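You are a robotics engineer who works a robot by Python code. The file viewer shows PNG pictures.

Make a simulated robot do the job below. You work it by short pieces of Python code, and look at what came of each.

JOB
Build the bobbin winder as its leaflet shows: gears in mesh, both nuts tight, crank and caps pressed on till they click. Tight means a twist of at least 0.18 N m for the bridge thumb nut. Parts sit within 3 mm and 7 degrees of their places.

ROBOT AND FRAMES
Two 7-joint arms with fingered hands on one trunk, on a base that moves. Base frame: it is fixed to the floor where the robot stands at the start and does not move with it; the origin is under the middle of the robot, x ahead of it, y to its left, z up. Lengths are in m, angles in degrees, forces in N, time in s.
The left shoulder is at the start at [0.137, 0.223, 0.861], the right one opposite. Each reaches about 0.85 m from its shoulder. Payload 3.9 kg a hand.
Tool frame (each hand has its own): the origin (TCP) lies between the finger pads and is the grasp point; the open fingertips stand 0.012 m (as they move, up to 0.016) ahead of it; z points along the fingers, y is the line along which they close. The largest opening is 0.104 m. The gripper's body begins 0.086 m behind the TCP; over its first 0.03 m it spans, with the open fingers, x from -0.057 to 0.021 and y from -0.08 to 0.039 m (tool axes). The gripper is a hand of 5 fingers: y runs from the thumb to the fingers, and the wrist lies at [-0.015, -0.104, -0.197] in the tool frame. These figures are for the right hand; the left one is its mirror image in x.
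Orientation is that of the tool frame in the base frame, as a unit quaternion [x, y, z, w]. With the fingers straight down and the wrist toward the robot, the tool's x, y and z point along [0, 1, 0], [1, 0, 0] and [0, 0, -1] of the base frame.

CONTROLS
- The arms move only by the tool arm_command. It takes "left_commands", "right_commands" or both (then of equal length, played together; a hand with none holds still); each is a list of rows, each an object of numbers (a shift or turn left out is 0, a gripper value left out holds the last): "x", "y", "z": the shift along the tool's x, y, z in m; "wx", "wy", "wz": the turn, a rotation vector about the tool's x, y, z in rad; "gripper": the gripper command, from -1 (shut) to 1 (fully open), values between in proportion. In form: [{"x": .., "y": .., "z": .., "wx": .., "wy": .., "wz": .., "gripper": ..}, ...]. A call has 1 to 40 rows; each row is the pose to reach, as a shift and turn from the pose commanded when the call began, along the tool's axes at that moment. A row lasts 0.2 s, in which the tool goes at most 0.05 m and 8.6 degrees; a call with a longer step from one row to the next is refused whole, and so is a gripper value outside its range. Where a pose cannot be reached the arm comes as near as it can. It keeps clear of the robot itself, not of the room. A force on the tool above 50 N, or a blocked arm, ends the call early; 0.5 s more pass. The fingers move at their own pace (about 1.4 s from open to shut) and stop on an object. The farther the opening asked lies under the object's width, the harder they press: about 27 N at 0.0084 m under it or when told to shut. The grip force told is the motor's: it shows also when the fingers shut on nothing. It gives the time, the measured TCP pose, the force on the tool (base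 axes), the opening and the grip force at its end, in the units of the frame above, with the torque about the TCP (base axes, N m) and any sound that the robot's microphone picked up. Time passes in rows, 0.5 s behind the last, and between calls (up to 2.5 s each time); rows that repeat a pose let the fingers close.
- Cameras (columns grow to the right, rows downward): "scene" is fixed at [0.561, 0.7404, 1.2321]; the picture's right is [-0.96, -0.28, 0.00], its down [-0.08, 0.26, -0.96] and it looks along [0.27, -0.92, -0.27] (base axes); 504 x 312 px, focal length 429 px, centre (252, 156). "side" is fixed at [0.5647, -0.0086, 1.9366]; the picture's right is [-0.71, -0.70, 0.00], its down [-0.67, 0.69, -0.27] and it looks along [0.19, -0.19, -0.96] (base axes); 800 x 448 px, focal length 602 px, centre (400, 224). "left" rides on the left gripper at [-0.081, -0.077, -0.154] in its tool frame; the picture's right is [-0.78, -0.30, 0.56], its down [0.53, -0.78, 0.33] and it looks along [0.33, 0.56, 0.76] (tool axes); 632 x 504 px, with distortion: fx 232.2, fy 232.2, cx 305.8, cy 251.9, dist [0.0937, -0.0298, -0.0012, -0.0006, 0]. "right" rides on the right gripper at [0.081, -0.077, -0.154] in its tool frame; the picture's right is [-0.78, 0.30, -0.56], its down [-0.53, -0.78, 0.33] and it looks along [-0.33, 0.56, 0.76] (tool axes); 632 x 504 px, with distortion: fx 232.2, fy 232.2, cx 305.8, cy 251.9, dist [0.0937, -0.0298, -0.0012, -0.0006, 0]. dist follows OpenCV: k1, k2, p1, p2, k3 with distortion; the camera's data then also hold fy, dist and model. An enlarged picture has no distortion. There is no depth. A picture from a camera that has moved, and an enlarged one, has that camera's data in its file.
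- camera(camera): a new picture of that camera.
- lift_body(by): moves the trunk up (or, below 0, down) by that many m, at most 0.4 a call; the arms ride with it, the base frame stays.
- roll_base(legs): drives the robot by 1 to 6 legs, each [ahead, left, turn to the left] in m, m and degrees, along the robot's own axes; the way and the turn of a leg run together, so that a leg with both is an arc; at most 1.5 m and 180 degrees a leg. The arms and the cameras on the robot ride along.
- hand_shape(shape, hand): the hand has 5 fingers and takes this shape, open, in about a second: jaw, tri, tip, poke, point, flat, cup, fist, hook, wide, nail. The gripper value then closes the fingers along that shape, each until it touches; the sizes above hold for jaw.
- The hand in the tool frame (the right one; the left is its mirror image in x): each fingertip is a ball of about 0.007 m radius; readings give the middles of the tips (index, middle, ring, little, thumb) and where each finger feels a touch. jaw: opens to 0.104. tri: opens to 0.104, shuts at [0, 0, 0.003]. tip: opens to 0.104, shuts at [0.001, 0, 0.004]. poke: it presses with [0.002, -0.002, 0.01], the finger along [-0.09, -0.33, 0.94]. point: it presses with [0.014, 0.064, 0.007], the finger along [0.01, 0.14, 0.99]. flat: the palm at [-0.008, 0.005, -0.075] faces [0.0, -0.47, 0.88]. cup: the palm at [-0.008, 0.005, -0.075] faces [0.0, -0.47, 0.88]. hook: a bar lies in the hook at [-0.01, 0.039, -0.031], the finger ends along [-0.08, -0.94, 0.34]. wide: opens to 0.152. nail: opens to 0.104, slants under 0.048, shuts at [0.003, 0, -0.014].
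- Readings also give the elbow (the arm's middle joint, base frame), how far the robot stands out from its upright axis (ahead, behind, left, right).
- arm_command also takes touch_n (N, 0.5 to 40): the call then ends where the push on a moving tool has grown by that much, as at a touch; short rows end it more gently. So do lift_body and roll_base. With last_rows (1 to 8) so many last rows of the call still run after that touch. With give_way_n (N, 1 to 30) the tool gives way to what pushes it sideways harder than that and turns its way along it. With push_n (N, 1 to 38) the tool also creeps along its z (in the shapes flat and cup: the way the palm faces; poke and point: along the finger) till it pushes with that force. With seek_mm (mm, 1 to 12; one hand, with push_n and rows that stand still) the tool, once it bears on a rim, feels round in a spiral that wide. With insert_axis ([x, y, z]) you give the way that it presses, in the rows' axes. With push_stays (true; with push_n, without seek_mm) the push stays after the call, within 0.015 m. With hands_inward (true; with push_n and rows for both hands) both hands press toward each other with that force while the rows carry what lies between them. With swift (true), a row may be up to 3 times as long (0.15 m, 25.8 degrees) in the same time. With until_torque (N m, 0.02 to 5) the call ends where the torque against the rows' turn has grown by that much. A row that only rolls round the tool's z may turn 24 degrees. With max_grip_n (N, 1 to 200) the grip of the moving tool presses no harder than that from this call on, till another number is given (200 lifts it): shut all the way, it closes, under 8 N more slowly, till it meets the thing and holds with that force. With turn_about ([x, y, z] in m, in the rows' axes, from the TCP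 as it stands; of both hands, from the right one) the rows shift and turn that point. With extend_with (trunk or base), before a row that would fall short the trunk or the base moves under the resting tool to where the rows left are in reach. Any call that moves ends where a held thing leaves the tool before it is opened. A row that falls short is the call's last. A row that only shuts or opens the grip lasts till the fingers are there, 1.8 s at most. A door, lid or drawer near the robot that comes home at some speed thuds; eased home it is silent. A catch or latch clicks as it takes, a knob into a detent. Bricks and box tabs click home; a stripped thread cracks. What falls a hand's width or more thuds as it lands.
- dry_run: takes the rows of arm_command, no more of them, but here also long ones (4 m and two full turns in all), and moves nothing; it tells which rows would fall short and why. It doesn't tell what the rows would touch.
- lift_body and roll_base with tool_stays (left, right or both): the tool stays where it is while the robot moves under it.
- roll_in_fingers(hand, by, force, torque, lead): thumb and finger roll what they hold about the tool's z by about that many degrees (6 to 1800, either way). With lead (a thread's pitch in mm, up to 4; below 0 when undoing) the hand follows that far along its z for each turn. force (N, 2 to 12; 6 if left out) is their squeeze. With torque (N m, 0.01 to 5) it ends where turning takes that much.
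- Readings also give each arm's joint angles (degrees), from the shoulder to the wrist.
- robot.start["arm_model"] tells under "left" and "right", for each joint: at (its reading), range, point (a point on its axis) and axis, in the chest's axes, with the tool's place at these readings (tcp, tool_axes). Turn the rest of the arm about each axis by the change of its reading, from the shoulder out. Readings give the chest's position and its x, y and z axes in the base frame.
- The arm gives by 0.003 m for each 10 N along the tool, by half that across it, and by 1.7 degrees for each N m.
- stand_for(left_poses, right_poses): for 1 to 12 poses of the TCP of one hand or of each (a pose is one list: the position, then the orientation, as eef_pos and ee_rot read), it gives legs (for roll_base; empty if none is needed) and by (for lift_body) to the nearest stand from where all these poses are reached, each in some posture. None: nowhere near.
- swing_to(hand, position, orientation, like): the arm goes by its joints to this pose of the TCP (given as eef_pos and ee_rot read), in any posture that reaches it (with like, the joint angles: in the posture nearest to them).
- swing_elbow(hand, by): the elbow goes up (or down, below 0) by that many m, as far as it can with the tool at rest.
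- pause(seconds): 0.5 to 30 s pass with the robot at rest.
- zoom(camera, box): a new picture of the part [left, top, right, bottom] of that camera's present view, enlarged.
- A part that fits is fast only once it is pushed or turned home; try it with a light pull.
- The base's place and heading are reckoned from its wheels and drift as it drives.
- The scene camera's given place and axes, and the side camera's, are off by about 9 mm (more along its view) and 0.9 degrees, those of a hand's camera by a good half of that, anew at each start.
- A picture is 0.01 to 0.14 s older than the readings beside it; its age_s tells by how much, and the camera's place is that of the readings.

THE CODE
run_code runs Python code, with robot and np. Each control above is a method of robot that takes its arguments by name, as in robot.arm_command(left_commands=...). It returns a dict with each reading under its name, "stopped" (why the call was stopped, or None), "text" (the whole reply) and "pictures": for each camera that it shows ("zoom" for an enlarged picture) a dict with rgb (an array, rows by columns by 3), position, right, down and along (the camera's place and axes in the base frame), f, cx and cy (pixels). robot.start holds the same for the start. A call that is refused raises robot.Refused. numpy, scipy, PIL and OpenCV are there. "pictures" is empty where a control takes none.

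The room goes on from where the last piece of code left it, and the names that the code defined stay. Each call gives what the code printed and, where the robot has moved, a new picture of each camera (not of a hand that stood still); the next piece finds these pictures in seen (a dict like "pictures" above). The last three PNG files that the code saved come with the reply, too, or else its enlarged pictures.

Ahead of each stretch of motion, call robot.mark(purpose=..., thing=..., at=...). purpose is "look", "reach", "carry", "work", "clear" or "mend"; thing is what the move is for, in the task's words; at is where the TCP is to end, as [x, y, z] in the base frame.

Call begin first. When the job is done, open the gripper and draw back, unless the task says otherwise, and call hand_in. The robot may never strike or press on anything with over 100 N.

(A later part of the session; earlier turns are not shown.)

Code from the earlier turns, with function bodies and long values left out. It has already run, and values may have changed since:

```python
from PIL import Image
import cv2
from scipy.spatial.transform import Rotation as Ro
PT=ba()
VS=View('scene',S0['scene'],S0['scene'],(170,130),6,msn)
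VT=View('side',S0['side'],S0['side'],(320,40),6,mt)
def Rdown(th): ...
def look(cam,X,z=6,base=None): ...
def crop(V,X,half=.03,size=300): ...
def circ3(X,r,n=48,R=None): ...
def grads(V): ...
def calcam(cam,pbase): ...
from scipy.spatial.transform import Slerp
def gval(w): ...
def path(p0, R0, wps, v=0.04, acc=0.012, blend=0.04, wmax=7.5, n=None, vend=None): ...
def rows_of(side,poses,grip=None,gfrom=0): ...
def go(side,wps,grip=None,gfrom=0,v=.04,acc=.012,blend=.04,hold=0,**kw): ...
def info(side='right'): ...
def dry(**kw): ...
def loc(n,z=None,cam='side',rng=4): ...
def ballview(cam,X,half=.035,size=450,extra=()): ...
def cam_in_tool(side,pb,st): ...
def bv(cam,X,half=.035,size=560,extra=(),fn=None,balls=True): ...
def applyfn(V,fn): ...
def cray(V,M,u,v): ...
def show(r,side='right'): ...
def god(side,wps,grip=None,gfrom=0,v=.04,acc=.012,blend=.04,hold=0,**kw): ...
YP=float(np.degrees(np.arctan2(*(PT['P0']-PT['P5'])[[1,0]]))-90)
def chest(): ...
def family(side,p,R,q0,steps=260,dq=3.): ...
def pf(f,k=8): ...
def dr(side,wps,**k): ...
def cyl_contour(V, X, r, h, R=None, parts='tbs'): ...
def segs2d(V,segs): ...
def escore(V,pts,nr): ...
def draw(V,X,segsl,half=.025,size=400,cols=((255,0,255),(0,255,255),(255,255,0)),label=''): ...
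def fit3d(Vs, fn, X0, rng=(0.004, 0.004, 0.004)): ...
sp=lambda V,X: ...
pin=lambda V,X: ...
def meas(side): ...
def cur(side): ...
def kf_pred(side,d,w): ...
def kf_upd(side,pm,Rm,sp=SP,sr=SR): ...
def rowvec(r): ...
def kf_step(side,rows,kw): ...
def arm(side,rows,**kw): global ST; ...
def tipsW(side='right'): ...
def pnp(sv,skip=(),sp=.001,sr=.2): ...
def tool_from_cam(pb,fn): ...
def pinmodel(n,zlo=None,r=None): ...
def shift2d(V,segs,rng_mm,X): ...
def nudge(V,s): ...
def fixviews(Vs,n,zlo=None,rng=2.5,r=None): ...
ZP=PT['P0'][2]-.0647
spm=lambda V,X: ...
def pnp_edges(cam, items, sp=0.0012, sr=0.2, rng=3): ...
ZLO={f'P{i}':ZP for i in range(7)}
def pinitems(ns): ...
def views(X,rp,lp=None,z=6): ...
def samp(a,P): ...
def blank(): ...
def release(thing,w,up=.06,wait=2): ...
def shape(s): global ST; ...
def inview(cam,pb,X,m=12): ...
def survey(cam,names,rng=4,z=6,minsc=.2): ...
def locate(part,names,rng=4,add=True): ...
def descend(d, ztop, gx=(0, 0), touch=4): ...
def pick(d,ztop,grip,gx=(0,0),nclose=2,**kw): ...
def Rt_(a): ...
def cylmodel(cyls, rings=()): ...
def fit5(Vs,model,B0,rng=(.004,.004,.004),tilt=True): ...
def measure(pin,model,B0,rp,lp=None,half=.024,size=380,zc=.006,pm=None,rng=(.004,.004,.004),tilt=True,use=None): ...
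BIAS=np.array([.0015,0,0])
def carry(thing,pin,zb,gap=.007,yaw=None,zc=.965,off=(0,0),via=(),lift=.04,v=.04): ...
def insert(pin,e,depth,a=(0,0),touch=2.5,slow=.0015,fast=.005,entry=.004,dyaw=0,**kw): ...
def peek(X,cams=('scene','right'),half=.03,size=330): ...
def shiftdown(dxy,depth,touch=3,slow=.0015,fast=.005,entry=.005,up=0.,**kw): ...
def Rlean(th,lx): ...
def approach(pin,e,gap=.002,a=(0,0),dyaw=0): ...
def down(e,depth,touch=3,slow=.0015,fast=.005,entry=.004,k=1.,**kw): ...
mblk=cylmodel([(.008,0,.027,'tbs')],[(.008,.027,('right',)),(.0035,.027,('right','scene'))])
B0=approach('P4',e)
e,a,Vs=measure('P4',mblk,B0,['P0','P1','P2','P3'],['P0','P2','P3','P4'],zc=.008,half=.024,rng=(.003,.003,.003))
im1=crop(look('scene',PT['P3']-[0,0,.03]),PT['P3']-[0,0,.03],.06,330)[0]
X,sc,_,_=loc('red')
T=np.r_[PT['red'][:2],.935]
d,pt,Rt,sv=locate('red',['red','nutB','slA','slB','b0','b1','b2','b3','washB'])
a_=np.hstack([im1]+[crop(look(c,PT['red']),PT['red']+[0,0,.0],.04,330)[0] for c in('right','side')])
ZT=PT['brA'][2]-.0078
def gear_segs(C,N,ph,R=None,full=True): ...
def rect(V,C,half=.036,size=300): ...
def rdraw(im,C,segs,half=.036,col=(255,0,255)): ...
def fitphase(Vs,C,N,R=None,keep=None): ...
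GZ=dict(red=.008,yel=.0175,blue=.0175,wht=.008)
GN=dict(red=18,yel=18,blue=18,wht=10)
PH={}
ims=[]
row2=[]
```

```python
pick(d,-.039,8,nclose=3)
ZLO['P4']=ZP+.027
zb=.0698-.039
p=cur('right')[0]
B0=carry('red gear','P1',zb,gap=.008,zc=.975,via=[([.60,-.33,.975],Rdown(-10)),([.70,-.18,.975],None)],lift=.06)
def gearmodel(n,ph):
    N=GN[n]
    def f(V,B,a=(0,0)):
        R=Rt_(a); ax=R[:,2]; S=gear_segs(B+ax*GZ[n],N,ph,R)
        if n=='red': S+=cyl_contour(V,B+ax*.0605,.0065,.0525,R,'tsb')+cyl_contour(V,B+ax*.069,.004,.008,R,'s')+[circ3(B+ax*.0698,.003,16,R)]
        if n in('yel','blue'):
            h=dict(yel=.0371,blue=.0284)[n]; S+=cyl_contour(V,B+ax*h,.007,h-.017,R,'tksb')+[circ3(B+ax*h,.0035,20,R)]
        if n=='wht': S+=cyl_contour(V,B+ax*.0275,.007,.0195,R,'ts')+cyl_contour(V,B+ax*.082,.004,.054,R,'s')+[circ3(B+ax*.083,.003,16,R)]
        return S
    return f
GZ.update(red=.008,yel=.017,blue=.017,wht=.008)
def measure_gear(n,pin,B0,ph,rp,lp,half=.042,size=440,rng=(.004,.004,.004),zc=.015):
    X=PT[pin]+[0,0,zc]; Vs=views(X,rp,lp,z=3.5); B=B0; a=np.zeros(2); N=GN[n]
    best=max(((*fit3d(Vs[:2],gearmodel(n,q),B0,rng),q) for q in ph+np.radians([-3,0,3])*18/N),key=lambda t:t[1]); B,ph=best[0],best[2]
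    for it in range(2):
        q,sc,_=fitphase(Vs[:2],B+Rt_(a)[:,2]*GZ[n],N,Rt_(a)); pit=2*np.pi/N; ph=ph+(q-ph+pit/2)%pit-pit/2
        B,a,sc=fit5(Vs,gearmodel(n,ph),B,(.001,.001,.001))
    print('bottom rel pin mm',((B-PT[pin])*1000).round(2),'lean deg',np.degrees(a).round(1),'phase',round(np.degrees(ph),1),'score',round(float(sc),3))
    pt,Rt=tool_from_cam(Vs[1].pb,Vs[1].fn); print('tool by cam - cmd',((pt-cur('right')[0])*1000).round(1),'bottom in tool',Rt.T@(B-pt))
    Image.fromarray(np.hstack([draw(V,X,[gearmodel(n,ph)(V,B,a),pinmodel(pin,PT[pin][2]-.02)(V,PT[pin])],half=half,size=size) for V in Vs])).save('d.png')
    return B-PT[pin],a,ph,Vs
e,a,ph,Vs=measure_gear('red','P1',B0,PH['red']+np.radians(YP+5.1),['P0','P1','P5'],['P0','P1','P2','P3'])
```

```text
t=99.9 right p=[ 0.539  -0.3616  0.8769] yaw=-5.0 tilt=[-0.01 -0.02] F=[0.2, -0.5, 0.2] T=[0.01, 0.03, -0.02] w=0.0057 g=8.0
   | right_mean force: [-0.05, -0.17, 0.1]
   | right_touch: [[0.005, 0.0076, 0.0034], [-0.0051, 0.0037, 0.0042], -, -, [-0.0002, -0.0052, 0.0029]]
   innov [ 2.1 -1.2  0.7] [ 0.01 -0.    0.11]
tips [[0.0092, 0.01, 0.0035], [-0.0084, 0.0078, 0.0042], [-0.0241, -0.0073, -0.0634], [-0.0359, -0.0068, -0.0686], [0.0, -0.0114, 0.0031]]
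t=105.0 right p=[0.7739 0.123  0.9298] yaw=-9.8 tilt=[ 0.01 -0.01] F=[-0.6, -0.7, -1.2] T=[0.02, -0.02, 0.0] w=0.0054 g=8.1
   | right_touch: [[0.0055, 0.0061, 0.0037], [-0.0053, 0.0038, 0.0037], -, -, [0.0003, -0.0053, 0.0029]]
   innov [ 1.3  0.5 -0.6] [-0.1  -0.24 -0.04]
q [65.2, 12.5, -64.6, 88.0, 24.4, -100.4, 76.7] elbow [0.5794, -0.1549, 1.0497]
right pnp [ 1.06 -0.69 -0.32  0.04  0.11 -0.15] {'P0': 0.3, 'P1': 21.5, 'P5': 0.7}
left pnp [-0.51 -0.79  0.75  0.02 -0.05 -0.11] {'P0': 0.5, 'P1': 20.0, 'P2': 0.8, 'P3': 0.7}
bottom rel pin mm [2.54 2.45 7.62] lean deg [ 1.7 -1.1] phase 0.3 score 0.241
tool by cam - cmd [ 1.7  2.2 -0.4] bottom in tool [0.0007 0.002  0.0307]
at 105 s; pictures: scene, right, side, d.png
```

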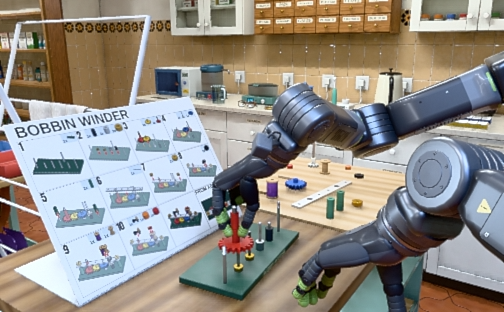

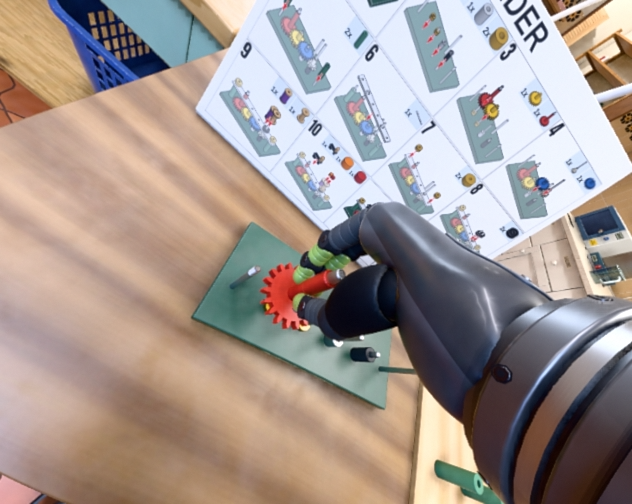

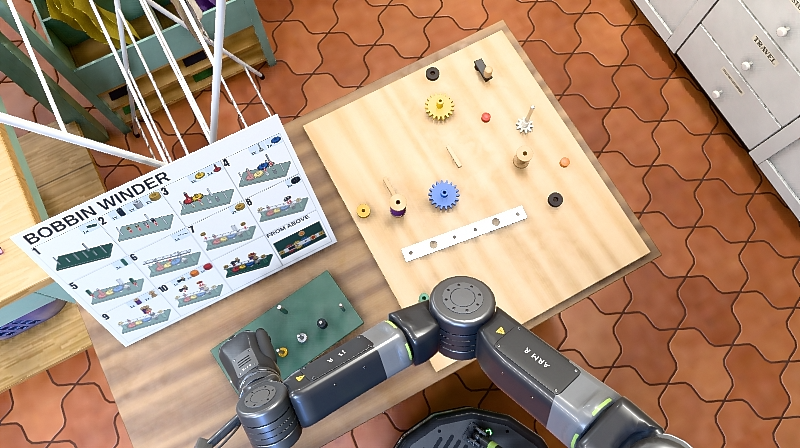

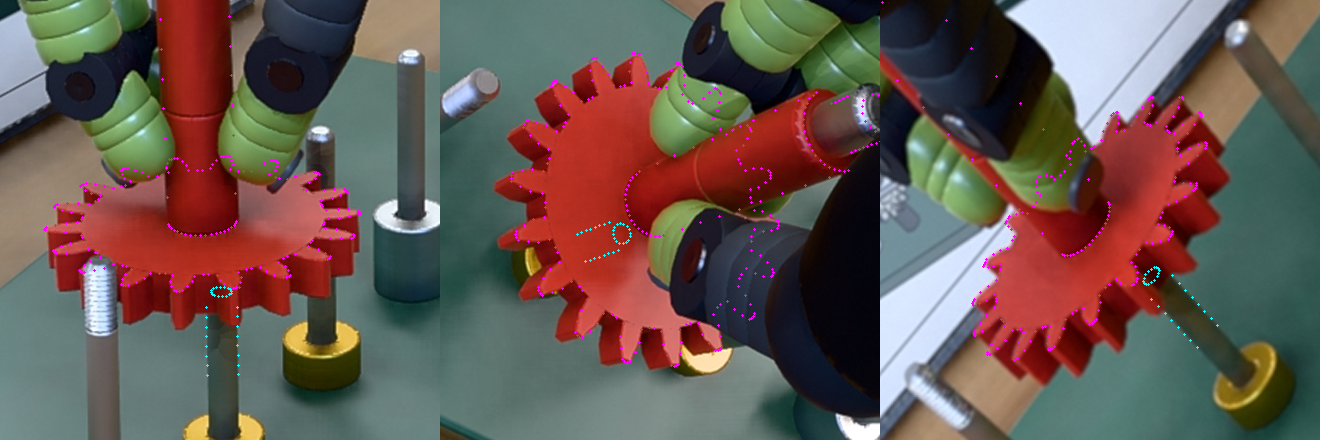

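```python
robot.mark(purpose='carry',thing='red gear',at=[float(PT['P1'][0]),float(PT['P1'][1]),.892])
B0=approach('P1',e,.003,a*.8)
e,a,ph,Vs=measure_gear('red','P1',B0,ph,['P0','P5'],['P0','P2','P3'],rng=(.003,.003,.002))
if np.linalg.norm(e[:2])<.002:
    dz=down(e,.031,touch=3.5); peek(PT['P1']-[0,0,.015],('scene','left'),half=.045)
```

```text
t=105.8 right p=[0.7706 0.1211 0.9252] yaw=-9.8 tilt=[ 1.39 -0.92] F=[-0.1, 0.5, -1.3] T=[0.0, -0.01, 0.03] w=0.0054 g=8.3
   | right_touch: [[0.0055, 0.0058, 0.0034], [-0.0052, 0.0035, 0.0042], -, -, [-0.0007, -0.0049, 0.0031]]
   innov [-0.1  0.5  0.8] [-0.08  0.09 -0.02]
right pnp [-0.09 -0.1  -1.61 -0.    0.1  -0.27] {'P0': 0.3, 'P5': 1.6}
left pnp [-0.48 -0.86  0.9   0.04 -0.05 -0.12] {'P0': 0.4, 'P2': 1.1, 'P3': 0.7}
bottom rel pin mm [-0.94 -1.13  4.16] lean deg [ 0.4 -0.3] phase 0.3 score 0.239
tool by cam - cmd [0.6 1.2 1.2] bottom in tool [0.0005 0.0023 0.0313]
t=108.8 right p=[0.7716 0.1222 0.8901] yaw=-9.8 tilt=[ 1.38 -0.92] F=[1.0, 0.2, -0.2] T=[0.01, -0.02, 0.03] w=0.0063 g=5.6
   | right_touch: [[0.0052, 0.0062, 0.0028], [-0.0054, 0.004, 0.0046], -, -, [-0.0002, -0.0059, 0.0031]]
   innov [-0.3 -0.7  0.1] [ 0.08  0.08 -0.02]
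   depth on pin mm 31.0
at 109 s; pictures: scene, right, side, d.png
```

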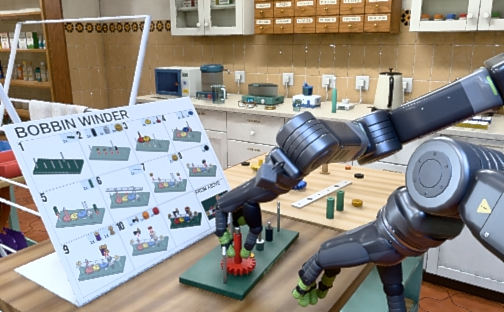

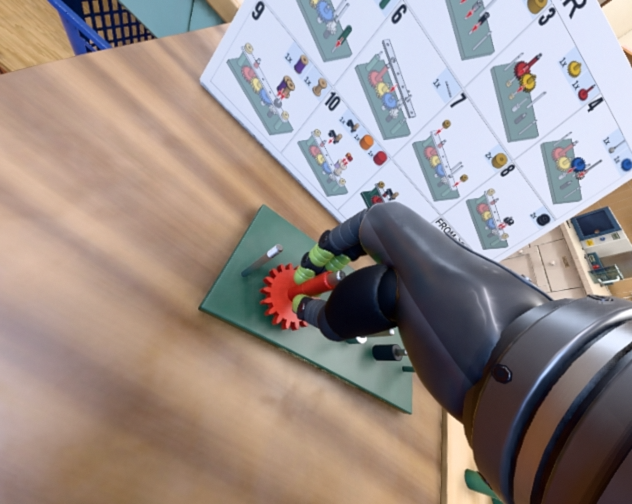

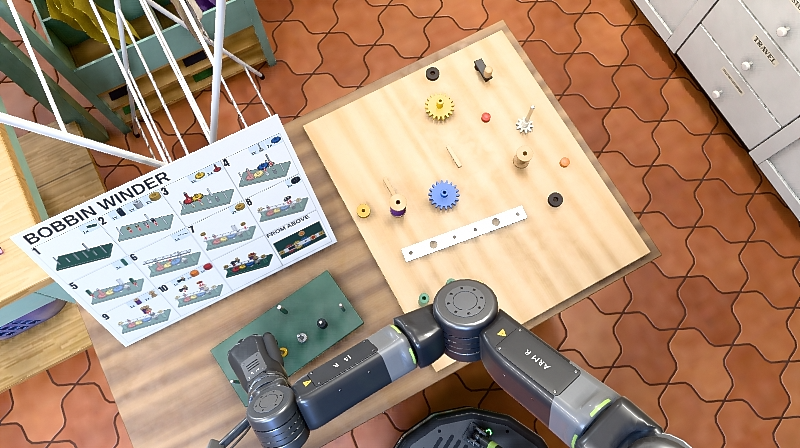

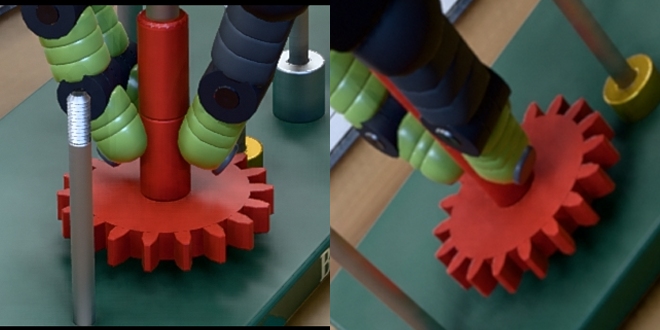

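```python
def pinion_segs(V,B,ph,R=None,zvis=.004):
    R=np.eye(3) if R is None else R; d=V.o-B; d[2]=0; d/=np.linalg.norm(d); S=[s for s in gear_segs(B,10,ph,R) if (s.mean(0)-B)@d>.0105]
    for k in range(10):
        t=ph+2*np.pi*k/10; u=np.array([np.cos(t),np.sin(t),0]); v=np.array([-u[1],u[0],0])
        if u@d>.6:
            for sg in(1,-1): S.append(B+np.array([.018*u+sg*.0008*v+[0,0,z] for z in np.linspace(.0005,zvis,5)])@R.T)
    return S
ims=[]; PP={}
for n in('yel','blue'):
    C=np.r_[PT[n][:2],ZT]; V=look('scene',C); phs=np.radians(np.arange(0,36,1.)); sc=np.array([escore(V,*segs2d(V,pinion_segs(V,C,q))) for q in phs]); PP[n]=phs[sc.argmax()]
    print(n,'pinion',np.degrees(PP[n]),'wheel',np.degrees(PH[n]),sc.round(3))
    V.img=(255*(V.img/255.)**.45).astype(np.uint8); ims.append(np.vstack([crop(V,C+[0,0,.004],.025,600)[0][220:420],draw(V,C+[0,0,.004],[pinion_segs(V,C,PP[n])],half=.025,size=600)[220:420]]))
release('red gear',.026,.075)
X,sc,_,_=loc('yel'); print(X,sc,PT['yel'])
T=np.r_[PT['yel'][:2],.905]
robot.mark(purpose='reach',thing='yellow gear',at=[float(T[0]),float(T[1]),.88])
god('right',[([.80,-.2,.975],Rdown(-12)),([T[0],T[1],.955],Rdown(-15)),(T,None)],grip=.03,v=.045,blend=.08); info()
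d,pt,Rt,sv=locate('yel',['yel','washA','blue','spool','nutA'])
Image.fromarray(np.hstack(ims)).save('d.png')
```

```text
yel pinion 27.0 wheel 9.666666666666668 [0.077 0.073 0.073 0.072 0.071 0.071 0.07  0.068 0.065 0.063 0.062 0.062 0.062 0.061 0.06  0.055 0.063 0.088 0.089 0.094 0.094 0.099 0.107 0.109 0.111 0.111
 0.111 0.113 0.112 0.11  0.106 0.103 0.097 0.092 0.086 0.081]
blue pinion 29.000000000000004 wheel 2.333333333333333 [0.201 0.189 0.177 0.169 0.162 0.157 0.155 0.154 0.151 0.146 0.158 0.165 0.164 0.166 0.174 0.176 0.177 0.183 0.193 0.201 0.206 0.209 0.216 0.226 0.232 0.234
 0.237 0.249 0.257 0.257 0.251 0.242 0.237 0.231 0.222 0.213]
t=111.5 right p=[0.7694 0.1234 0.9648] yaw=-9.8 tilt=[ 1.38 -0.94] F=[0.1, -0.4, -0.4] T=[0.0, 0.02, 0.02] w=0.028 g=0.0
   innov [-2.4 -0.2 -1.8] [-0.09  0.09 -0.02]
[ 0.8996 -0.4577  0.8841] 0.35854509528418665 [ 0.8995 -0.4576  0.8841]
t=116.4 right p=[ 0.8996 -0.4576  0.9055] yaw=-15.0 tilt=[ 0.02 -0.03] F=[0.4, 0.3, 0.4] T=[0.03, -0.01, 0.01] w=0.0311 g=0.0
   innov [0.4 0.2 1.8] [ 0.07 -0.09 -0.27]
tips [[0.0091, 0.0204, 0.0038], [-0.0086, 0.0217, 0.0043], [-0.0251, -0.0067, -0.0559], [-0.0365, -0.0084, -0.062], [0.0005, -0.023, 0.0034]] 
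q [59.8, 56.9, -41.7, 46.9, 58.2, -56.0, 9.3] elbow [0.4933, -0.3895, 1.1006] chest [0.2042, 0.0555, 1.1875]
pnp [ 0.12 -0.61  0.12  0.09  0.02  0.  ] {'yel': 0.1}
tool by cam [ 0.9014 -0.4557  0.9067] [0.16 0.1 ] minus cmd mm [1.9 1.9 1.2] | part in tool [-0.0024 -0.0014  0.0225]
at 116 s; pictures: scene, right, side, d.png
```

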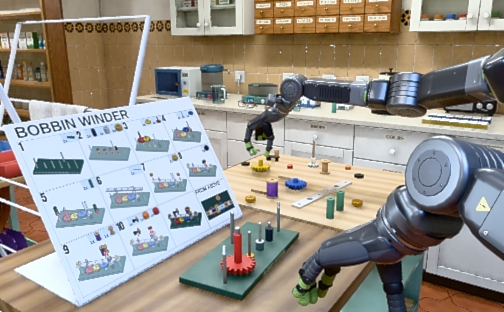

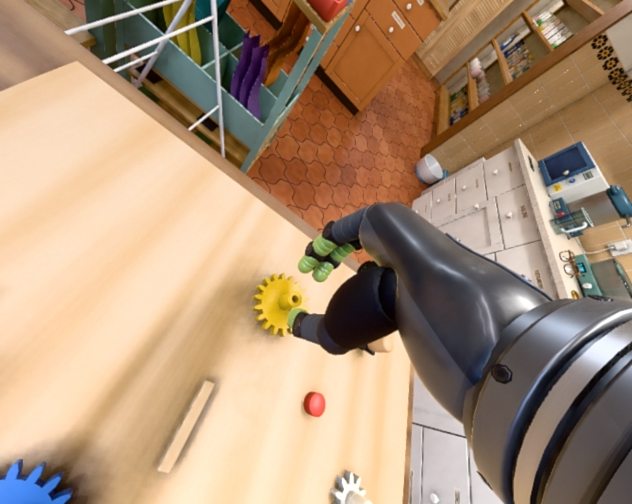

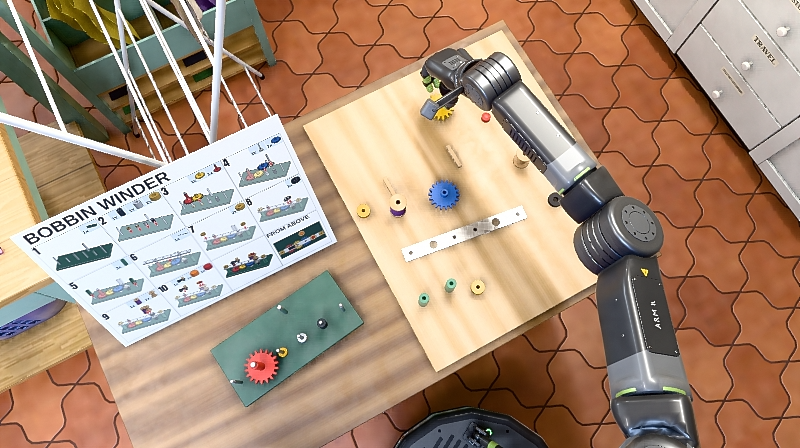

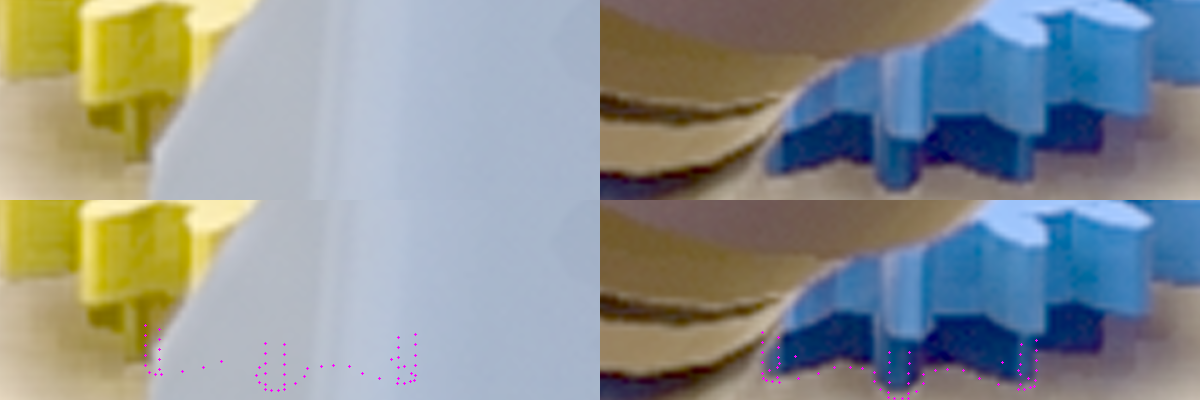

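```python
ims=[]
for n in('yel','blue'):
    C=np.r_[PT[n][:2],ZT]; V=VS; phs=np.radians(np.arange(0,36,.5)); sc=np.array([escore(V,*segs2d(V,pinion_segs(V,C+[0,0,.0005],q))) for q in phs]); PP[n]=phs[sc.argmax()]
    print(n,'pinion',np.degrees(PP[n]),'wheel',np.degrees(PH[n]),sc.max(),np.median(sc))
    ims.append(draw(V,C+[0,0,.004],[pinion_segs(V,C+[0,0,.0005],PP[n])],half=.025,size=600)[220:420])
Image.fromarray((255*(np.hstack(ims)/255.)**.5).astype(np.uint8)).save('pin.png')
LV=dict(red=('P1',.008),yel=('P2',.008),blue=('P3',.017),wht=('P4',.026))
def placed(n,cams=('side','scene'),fit=True):
    pin,z=LV[n]; B=np.r_[PT[pin][:2],ZP+z]; Vs=[look(c,B+[0,0,.02],4) for c in cams]
    ph,sc,md=fitphase(Vs,B+[0,0,GZ[n]],GN[n]); a=np.zeros(2)
    if fit:
        B2,a,sc=fit5(Vs,gearmodel(n,ph),B,(.001,.001,.003)); ph,_,_=fitphase(Vs,B2+Rt_(a)[:,2]*GZ[n],GN[n],Rt_(a)); print(n,'off seat mm',((B2-B)*1000).round(1),'lean',np.degrees(a).round(1),end=' '); B=B2
    print('phase',round(np.degrees(ph),1),'score',round(float(sc),3)); return ph,B,a,Vs
phR,B,a,_=placed('red')
AL=np.radians(YP-90)
def mesh_phase(phA):  # pinion phase that meshes with the 18-tooth wheel before it
    sA=((phA-AL)%np.radians(20))/np.radians(20); return AL+np.pi+(.5-sA)*np.radians(36)
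wrap=lambda x,p:(x+p/2)%p-p/2
want=mesh_phase(phR); dy=np.degrees(wrap(want-(PP['yel']+np.radians(YP+15)),np.radians(36))); print('yaw offset to mesh',dy)
```

```text
yel pinion 15.5 wheel 9.666666666666668 0.20791477557824084 0.16536538816650317
blue pinion 28.500000000000004 wheel 2.333333333333333 0.24791950899668538 0.17576609788591438
red off seat mm [ 0.2  0.1 -0.6] lean [0.  0.4] phase 19.3 score 0.325
yaw offset to mesh 7.097109919450761
at 116 s; pictures: pin.png
```

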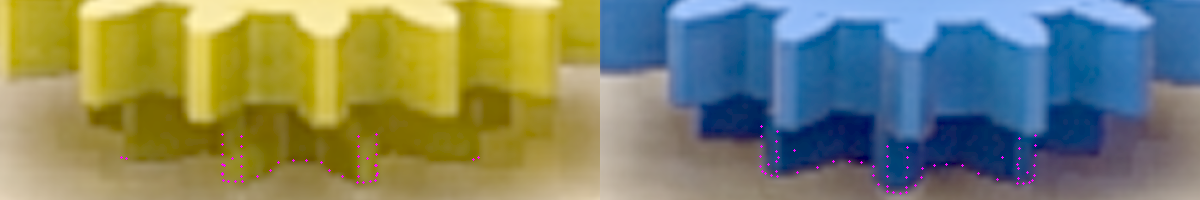

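```python
pick(d,-.0035,8,nclose=3)
zb=.0371-.0035; BIAS=np.array([.0018,.0008,0])
B0=carry('yellow gear','P2',zb,gap=.008,yaw=YP+dy,zc=.978,lift=.05)
e,a,ph,Vs=measure_gear('yel','P2',B0,PH['yel']+np.radians(YP+dy+15),['P0','P5','P4'],['P0','P3','P4'])
PHY0=ph; print('expected phase',np.degrees(PH['yel'])+YP+dy+15)
```

```text
t=120.1 right p=[ 0.8974 -0.4586  0.8797] yaw=-15.0 tilt=[ 0.04 -0.05] F=[0.0, 0.1, -0.1] T=[0.0, 0.0, 0.02] w=0.0062 g=5.5
   | right_mean force: [-0.05, 0.08, 0.21]
   | right_touch: [[0.0033, 0.007, 0.0047], [-0.005, 0.0025, 0.0044], -, -, [0.0013, -0.0055, 0.0029]]
   innov [ 0.4 -1.   1. ] [ 0.1  -0.07 -0.11]
tips [[0.0085, 0.0101, 0.0038], [-0.0086, 0.0067, 0.0039], [-0.0251, -0.007, -0.0627], [-0.0368, -0.0076, -0.0685], [0.0014, -0.0115, 0.0028]]
t=125.1 right p=[0.7662 0.0807 0.9485] yaw=-2.7 tilt=[ 0.   -0.01] F=[-0.5, -0.3, -0.5] T=[0.01, 0.01, -0.01] w=0.0051 g=6.1
   | right_touch: [[0.0049, 0.0057, 0.0037], [-0.0048, 0.0036, 0.004], -, -, [0.0, -0.0053, 0.0028]]
   innov [-0.1 -0.3 -1.4] [-0.   -0.    0.09]
q [65.0, 21.9, -62.6, 98.5, 29.9, -98.8, 70.7] elbow [0.5752, -0.2109, 1.0588]
right pnp [-0.41 -0.7  -0.74  0.04 -0.03  0.04] {'P0': 0.1, 'P5': 0.1, 'P4': 0.2}
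left pnp [-0.68 -1.15  1.52  0.01 -0.13 -0.11] {'P0': 0.4, 'P3': 0.5, 'P4': 0.4}
bottom rel pin mm [-0.63  1.7   7.71] lean deg [ 2.2 -1.3] phase 13.3 score 0.245
tool by cam - cmd [ 0.8  1.4 -0.9] bottom in tool [0.0011 0.0004 0.0328]
expected phase 21.98439320803452
at 125 s; pictures: scene, right, side, d.png
```

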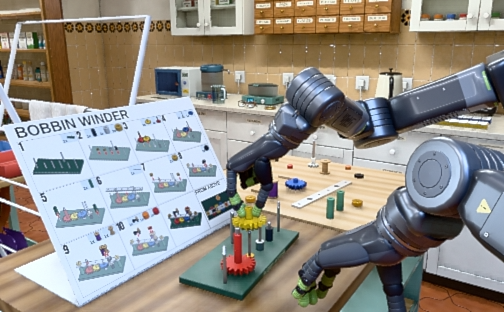

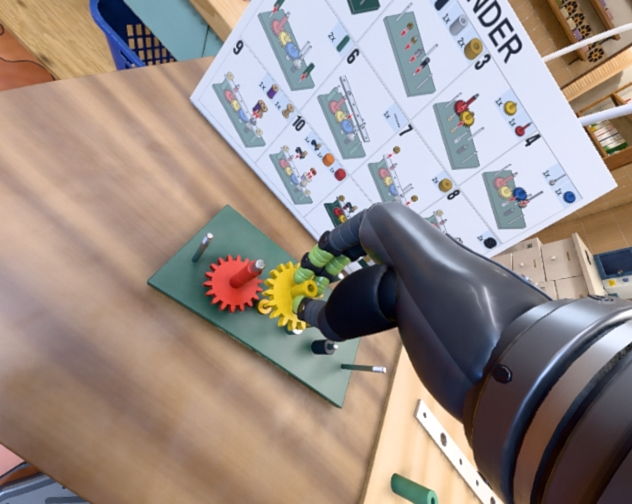

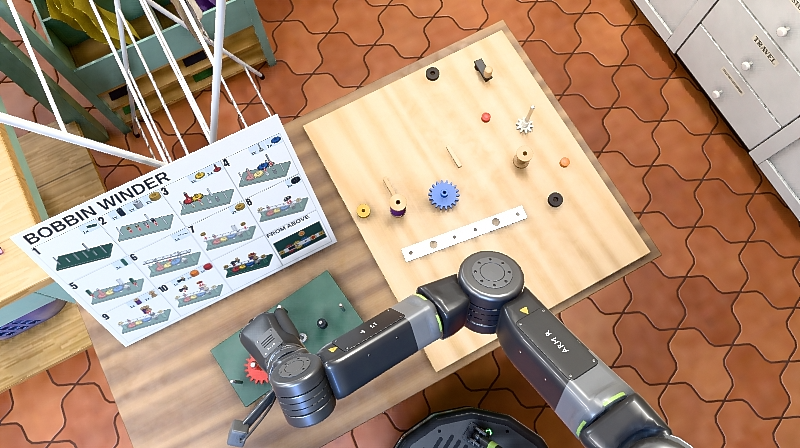

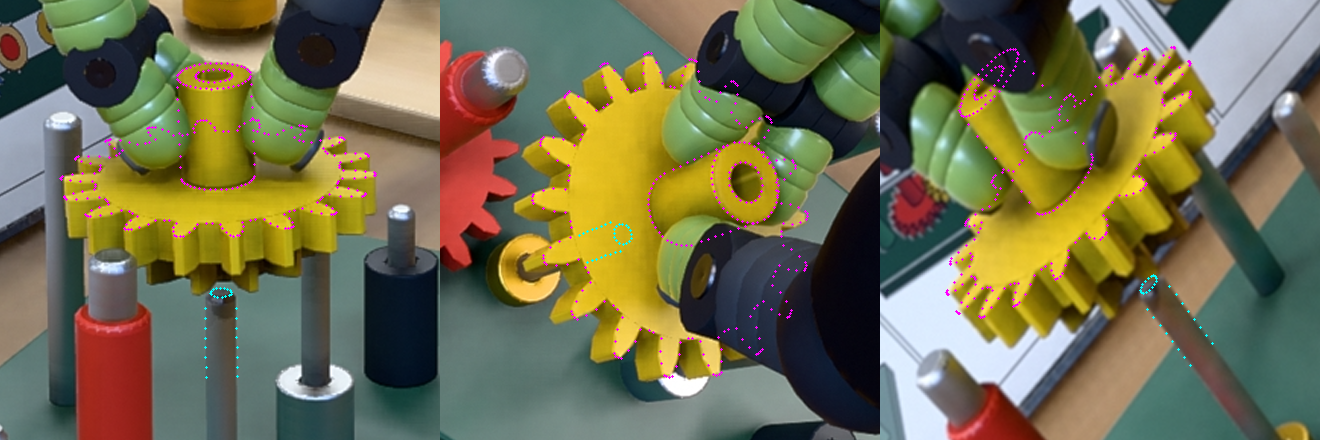

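```python
def pinion_now(Vs,B,a,ph,rel):
    R=Rt_(a); phs=np.radians(np.arange(0,36,1.)); sc=np.array([sum(escore(V,*segs2d(V,pinion_segs(V,B,q,R,.003))) for V in Vs) for q in phs]); q=phs[sc.argmax()]
    cands=[(np.degrees(ph+rel)+k*20)%36 for k in(-1,0,1)]; print('pinion seen',np.degrees(q),'candidates',np.round(cands,1),sc.max().round(3),np.median(sc).round(3))
    Image.fromarray((255*(np.hstack([draw(V,B,[pinion_segs(V,B,q,R,.003)],half=.025,size=450) for V in Vs])/255.)**.6).astype(np.uint8)).save('d.png'); return q
q=pinion_now([Vs[0],Vs[2]],PT['P2']+e,a,ph,PP['yel']-PH['yel']); print('want',np.degrees(want)%36)
```

```text
pinion seen 20.0 candidates [35.2 19.2  3.2] 0.53 0.338
want 27.817726541367854
at 125 s; pictures: d.png
```

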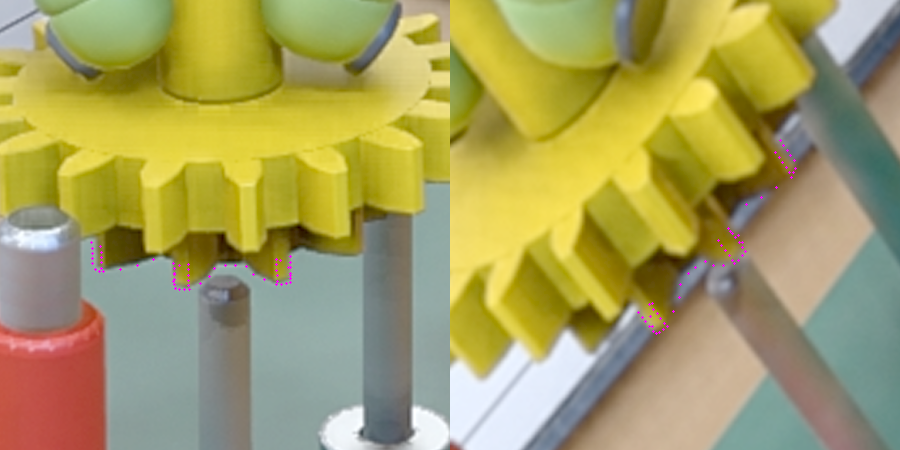

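```python
robot.mark(purpose='carry',thing='yellow gear',at=[float(PT['P2'][0]),float(PT['P2'][1]),.894])
B0=approach('P2',e,.0035,a*.8,dyaw=8.0)
e,a,ph,Vs=measure_gear('yel','P2',B0,ph+np.radians(8),['P0','P5','P4'],['P0','P3','P4'],rng=(.0035,.0035,.002))
if np.linalg.norm(e[:2])<.0025:
    dz=down(e,.0465,touch=3.5); peek(PT['P2']-[0,0,.03],('scene','left'),half=.045)
```

```text
t=126.2 right p=[0.7661 0.0795 0.9443] yaw=5.3 tilt=[ 1.87 -0.79] F=[0.6, -0.9, 0.2] T=[-0.01, 0.05, -0.01] w=0.0051 g=5.6
   | right_touch: [[0.0058, 0.0059, 0.0036], [-0.0044, 0.0044, 0.0049], -, -, [0.0, -0.0061, 0.0025]]
   innov [ 1.1 -0.3  0.3] [-0.02  0.14  0.03]
right pnp [ 0.84 -0.37 -0.9  -0.01  0.05 -0.04] {'P0': 0.2, 'P5': 0.3, 'P4': 0.6}
left pnp [-0.7  -1.09  1.45  0.02 -0.1  -0.13] {'P0': 0.4, 'P3': 0.5, 'P4': 0.3}
bottom rel pin mm [-0.2  -1.    5.02] lean deg [0.9 0.1] phase 20.7 score 0.25
tool by cam - cmd [0.7 0.5 0.4] bottom in tool [0.001  0.     0.0327]
t=130.2 right p=[0.7662 0.0806 0.8928] yaw=5.3 tilt=[ 1.87 -0.78] F=[0.4, 0.3, -0.2] T=[0.01, -0.01, 0.04] w=0.0061 g=5.2
   | right_touch: [[0.0043, 0.0063, 0.0041], [-0.0049, 0.0023, 0.0043], -, -, [-0.0001, -0.0067, 0.0035]]
   innov [-0.8  1.3 -0.3] [0.06 0.05 0.04]
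   depth on pin mm 46.5
at 130 s; pictures: scene, right, side, d.png
```

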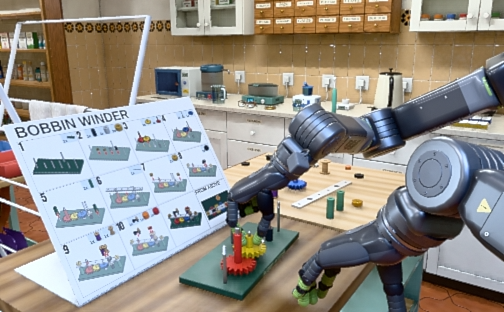

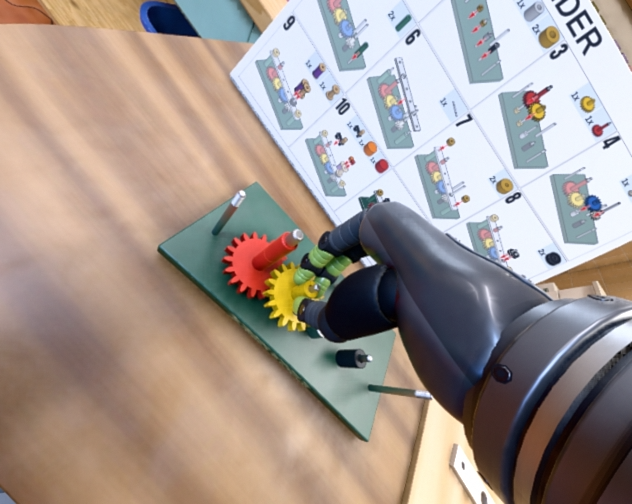

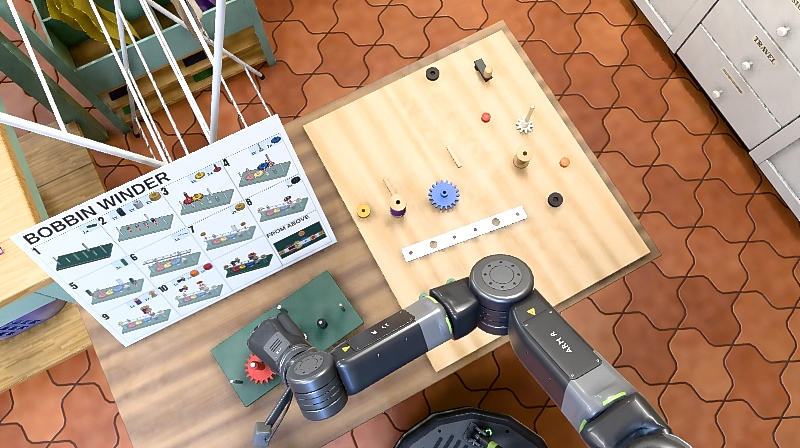

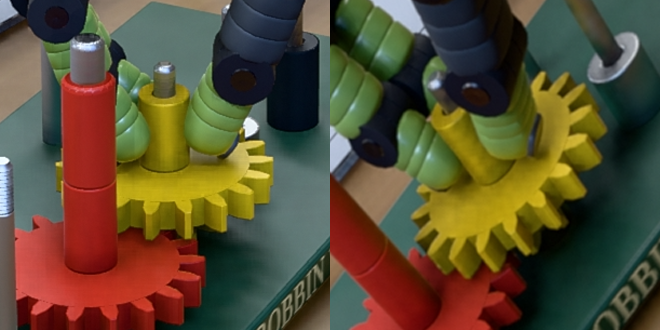

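```python
release('yellow gear',.024,.075)
X,sc,_,_=loc('blue'); print(X,sc,PT['blue'])
T=np.r_[PT['blue'][:2],.885]
robot.mark(purpose='reach',thing='blue gear',at=[float(T[0]),float(T[1]),.858])
shape('nail')
god('right',[([.765,-.12,.975],Rdown(-3)),([T[0],T[1],.95],Rdown(-8)),(T,None)],grip=.025,v=.045,blend=.08); info()
d,pt,Rt,sv=locate('blue',['blue','spool','nutA','slA','slB','b0','b1','b2','b3'])
phR,_,_,_=placed('red'); phY,B,a,Vp=placed('yel')
C=B+[0,0,.017]; Image.fromarray(np.hstack([rdraw(rect(Vp[0],C,.05,400),C,gear_segs(C,18,phY),.05),draw(Vp[1],C,[gearmodel('yel',phY)(Vp[1],B,a)],half=.05,size=400),crop(look('right',PT['blue'],4),PT['blue'],.04,400)[0]])).save('d.png')
```

```text
t=132.8 right p=[0.7639 0.0816 0.9681] yaw=5.3 tilt=[ 1.86 -0.76] F=[-0.3, 0.5, -0.5] T=[0.03, 0.0, -0.01] w=0.0241 g=0.1
   innov [ 0.8 -0.1  3. ] [0.06 0.05 0.03]
[ 0.7667 -0.3296  0.8754] 0.40330101024323534 [ 0.7668 -0.3296  0.8754]
shape nail None
t=137.9 right p=[ 0.7668 -0.3295  0.8848] yaw=-8.0 tilt=[-0.01  0.01] F=[1.4, -0.4, 0.3] T=[0.01, 0.02, 0.0] w=0.0256 g=0.0
   innov [ 0.1  1.5 -1.1] [-0.15  0.17  0.13]
tips [[0.0029, 0.0196, -0.014], [-0.0089, -0.0047, -0.0473], [-0.0247, -0.007, -0.0546], [-0.0366, -0.0074, -0.0618], [0.0029, -0.0206, -0.0149]] 
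q [36.9, 79.2, -46.9, 101.5, 51.6, -53.7, 48.8] elbow [0.3894, -0.4595, 1.1344] chest [0.2023, 0.0569, 1.1889]
pnp [-0.3  -0.25 -0.54 -0.17 -0.09 -0.09] {'blue': 0.6, 'spool': 0.5, 'nutA': 0.6, 'b0': 1.1, 'b1': 0.4, 'b2': 1.7, 'b3': 2.0}
tool by cam [ 0.7676 -0.3266  0.8841] [-0.27 -0.21] minus cmd mm [ 0.8  2.8 -0.7] | part in tool [-0.003  -0.0004  0.0088]
red off seat mm [ 0.1  0.2 -0.7] lean [0.1 0.1] phase 19.0 score 0.295
yel off seat mm [-0.   0.2 -0.6] lean [0.3 0.5] phase 0.7 score 0.331
at 138 s; pictures: scene, right, side, d.png
```

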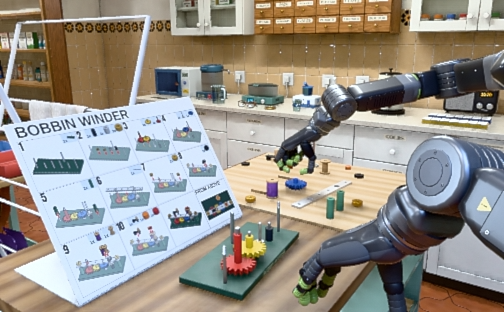

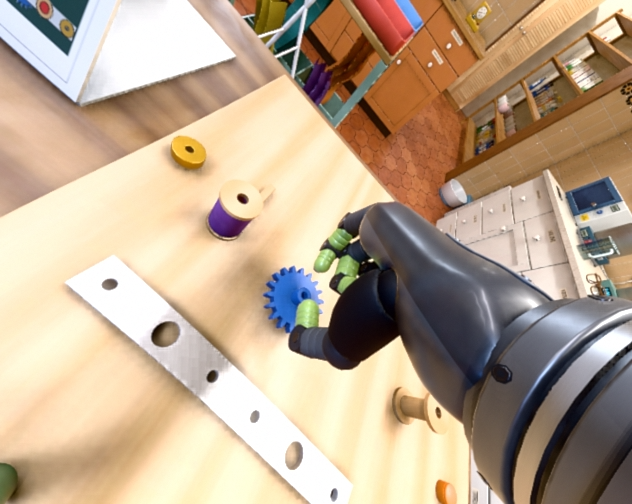

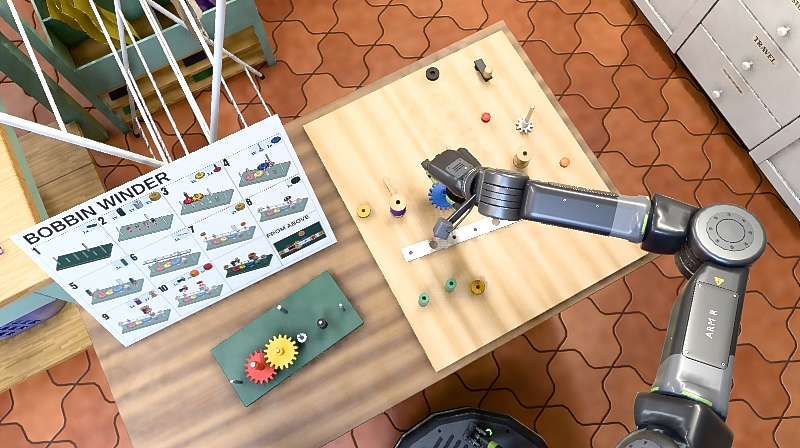

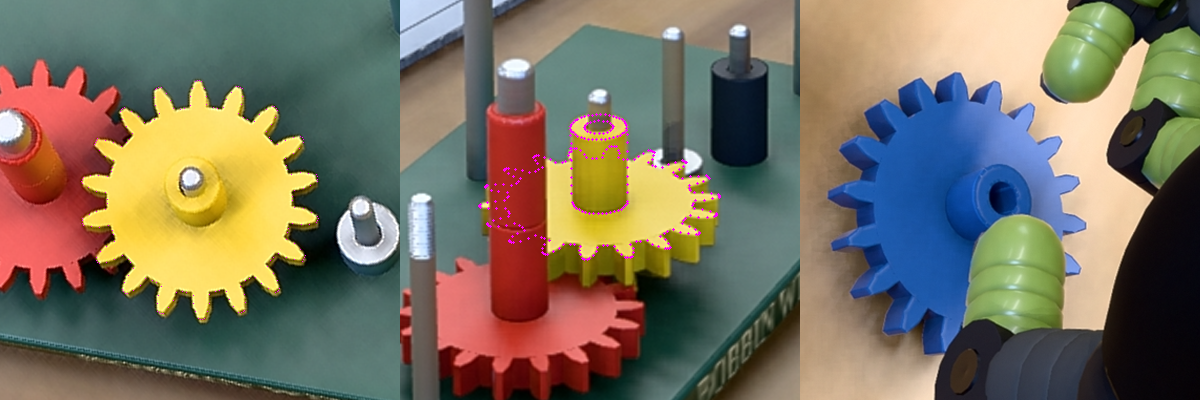

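```python
ZP-=.0006
want=mesh_phase(phY); dl=np.degrees(want-PP['blue'])%36; opts=[-8+dl+36*k for k in(-2,-1,0,1)]; print('place yaws',np.round(opts,1))
yb=min([y for y in opts if abs(y-YP)>15],key=lambda y:abs(y-12)); print(yb)
pick(d,-.0172,6,gx=(.002,-.0005),nclose=3)
zb=.0284-.0172
B0=carry('blue gear','P3',zb,gap=.008,yaw=yb,zc=.965,lift=.05,off=(.0015,-.0005),via=[([.765,-.27,.965],Rdown(-8)),([.76,-.08,.965],Rdown(yb*.5-4))])
e,a,ph,Vs=measure_gear('blue','P3',B0,PH['blue']+np.radians(yb+8),['P0','P5','P2','P6'],['P0','P4','P2'])
print('expected phase',np.degrees(PH['blue'])+yb+8)
im=np.array(Image.open('d.png')); q=pinion_now([Vs[0],Vs[2]],PT['P3']+e,a,ph,PP['blue']-PH['blue']); print('want',np.degrees(want)%36); Image.fromarray(im).save('d.png')
```

```text
place yaws [-47.1 -11.1  24.9  60.9]
24.91772654136784
t=140.9 right p=[ 0.7659 -0.3334  0.859 ] yaw=-8.0 tilt=[-0.02 -0.  ] F=[0.1, -0.6, -0.6] T=[0.0, -0.01, 0.0] w=0.0088 g=6.0
   | right_mean force: [-0.14, 0.03, 0.31]
   | right_touch: [[0.0013, 0.0058, -0.0121], -, -, -, [0.0038, -0.0082, -0.0151]]
   innov [ 0.1 -0.1  0.7] [-0.16  0.16  0.13]
tips [[0.0039, 0.0106, -0.0116], [-0.0091, -0.0033, -0.0535], [-0.0252, -0.0078, -0.0613], [-0.0354, -0.0078, -0.0668], [0.0026, -0.014, -0.0162]]
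t=145.4 right p=[0.7602 0.0382 0.9264] yaw=24.9 tilt=[ 0.01 -0.  ] F=[0.2, 0.7, -0.1] T=[0.0, 0.0, -0.02] w=0.0078 g=5.7
   | right_touch: [[0.0022, 0.0054, -0.0131], -, -, -, [0.0042, -0.0075, -0.0154]]
   innov [-0.2  0.5  0.7] [-0.12 -0.19 -0.17]
q [59.4, 35.7, -58.7, 105.0, 41.4, -78.9, 43.2] elbow [0.5482, -0.2872, 1.0473]
right pnp [-0.48  0.05 -0.25  0.07 -0.09 -0.08] {'P0': 0.2, 'P5': 0.2, 'P2': 0.2, 'P6': 25.1}
left pnp [-0.47 -0.89  0.39  0.09 -0.08 -0.13] {'P0': 0.4, 'P4': 0.6, 'P2': 0.9}
bottom rel pin mm [-2.96  1.33  7.79] lean deg [ 3.6 -0.6] phase 25.3 score 0.22
tool by cam - cmd [0.5 1.2 1. ] bottom in tool [ 0.003  -0.0016  0.0125]
expected phase 35.25105987470117
pinion seen 16.0 candidates [31.5 15.5 35.5] 0.574 0.36
want 25.41772654136784
at 145 s; pictures: scene, right, side, d.png
```

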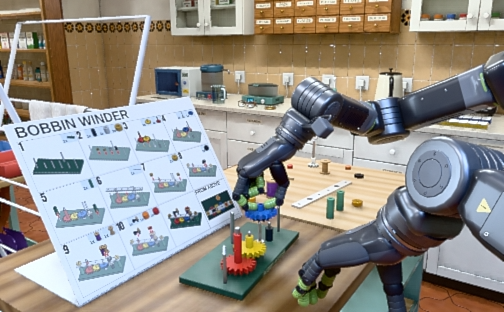

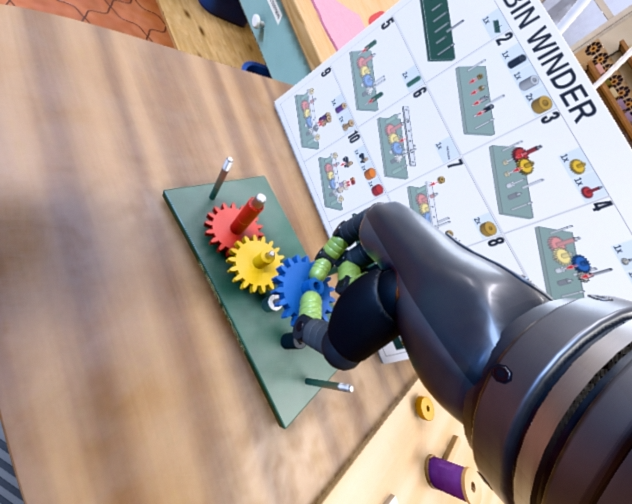

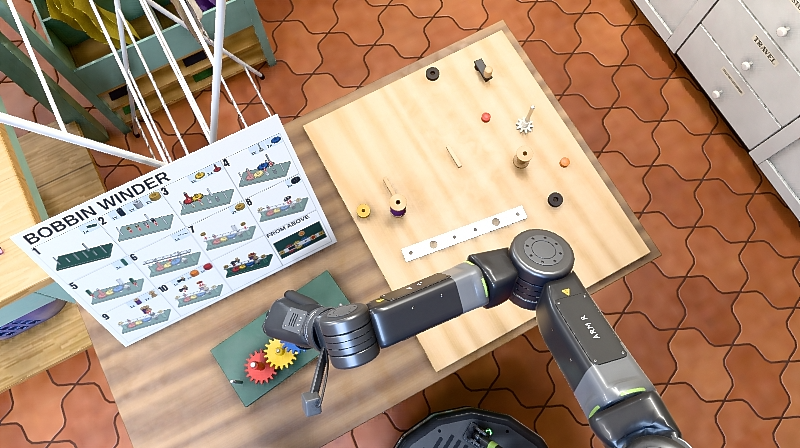

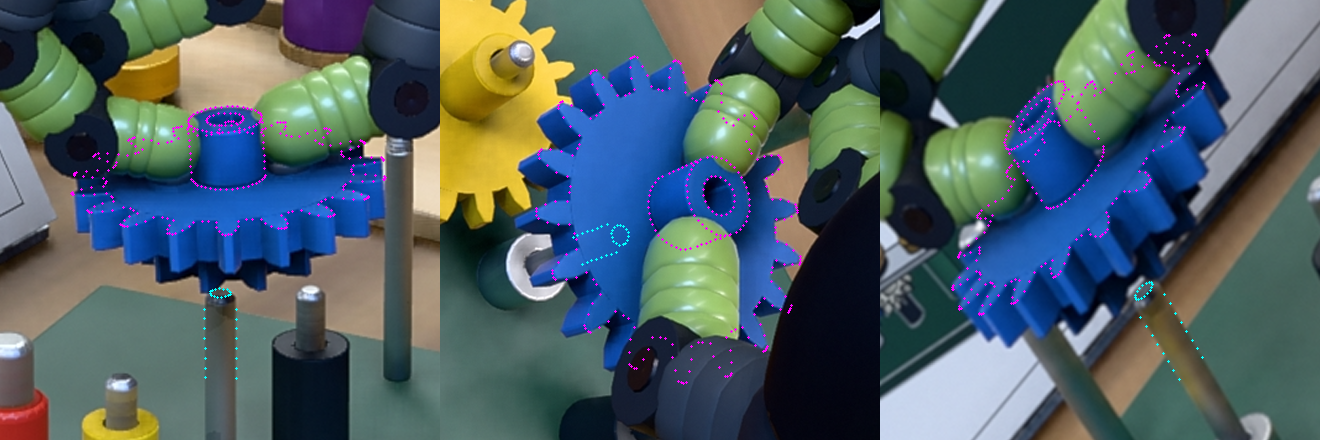

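```python
robot.mark(purpose='carry',thing='blue gear',at=[float(PT['P3'][0]),float(PT['P3'][1]),.882])
p,R=cur('right'); B=PT['P3']+e-BIAS; Q=Ro.from_euler('z',9.5,degrees=True).as_matrix()@Rt_(a*.85).T; q=B-np.r_[e[:2],0]+Q@(p-B)-[0,0,e[2]-.0035]
go('right',[(q,Q@R)]); B0=PT['P3']+[0,0,.0035]
e,a,ph,Vs=measure_gear('blue','P3',B0,ph+np.radians(9.5),['P0','P5','P2'],['P0','P4','P2'],rng=(.0035,.0035,.002))
if np.linalg.norm(e[:2])<.0025:
    dz=down(e,.0372,touch=3.5); peek(PT['P3']-[0,0,.02],('scene','left'),half=.045)
```

```text
t=146.8 right p=[0.763  0.0376 0.9223] yaw=34.5 tilt=[3.06 0.04] F=[-0.4, -0.5, 0.0] T=[-0.02, 0.0, 0.01] w=0.0078 g=5.9
   | right_touch: [[0.0022, 0.0056, -0.0134], -, -, -, [0.004, -0.007, -0.0147]]
   innov [0.7 0.6 0.3] [0.21 0.09 0.16]
right pnp [-0.16  0.48 -0.93 -0.01 -0.04  0.02] {'P0': 0.2, 'P5': 0.0, 'P2': 0.3}
left pnp [-0.45 -0.87  0.41  0.1  -0.06 -0.15] {'P0': 0.4, 'P4': 0.6, 'P2': 1.0}
bottom rel pin mm [ 0.92 -0.01  3.46] lean deg [ 0.8 -0.1] phase 35.0 score 0.222
tool by cam - cmd [1.4 0.8 0.7] bottom in tool [ 0.0031 -0.0017  0.0124]
t=149.8 right p=[0.7621 0.0376 0.8818] yaw=34.4 tilt=[3.05 0.05] F=[0.9, -0.4, -0.5] T=[-0.04, 0.03, 0.03] w=0.0082 g=6.0
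   | right_touch: [[0.0022, 0.005, -0.0125], -, -, -, [0.0038, -0.008, -0.0152]]
   innov [ 0.6 -0.2  1.1] [0.1  0.14 0.05]
   depth on pin mm 37.1
at 150 s; pictures: scene, right, side, d.png
```

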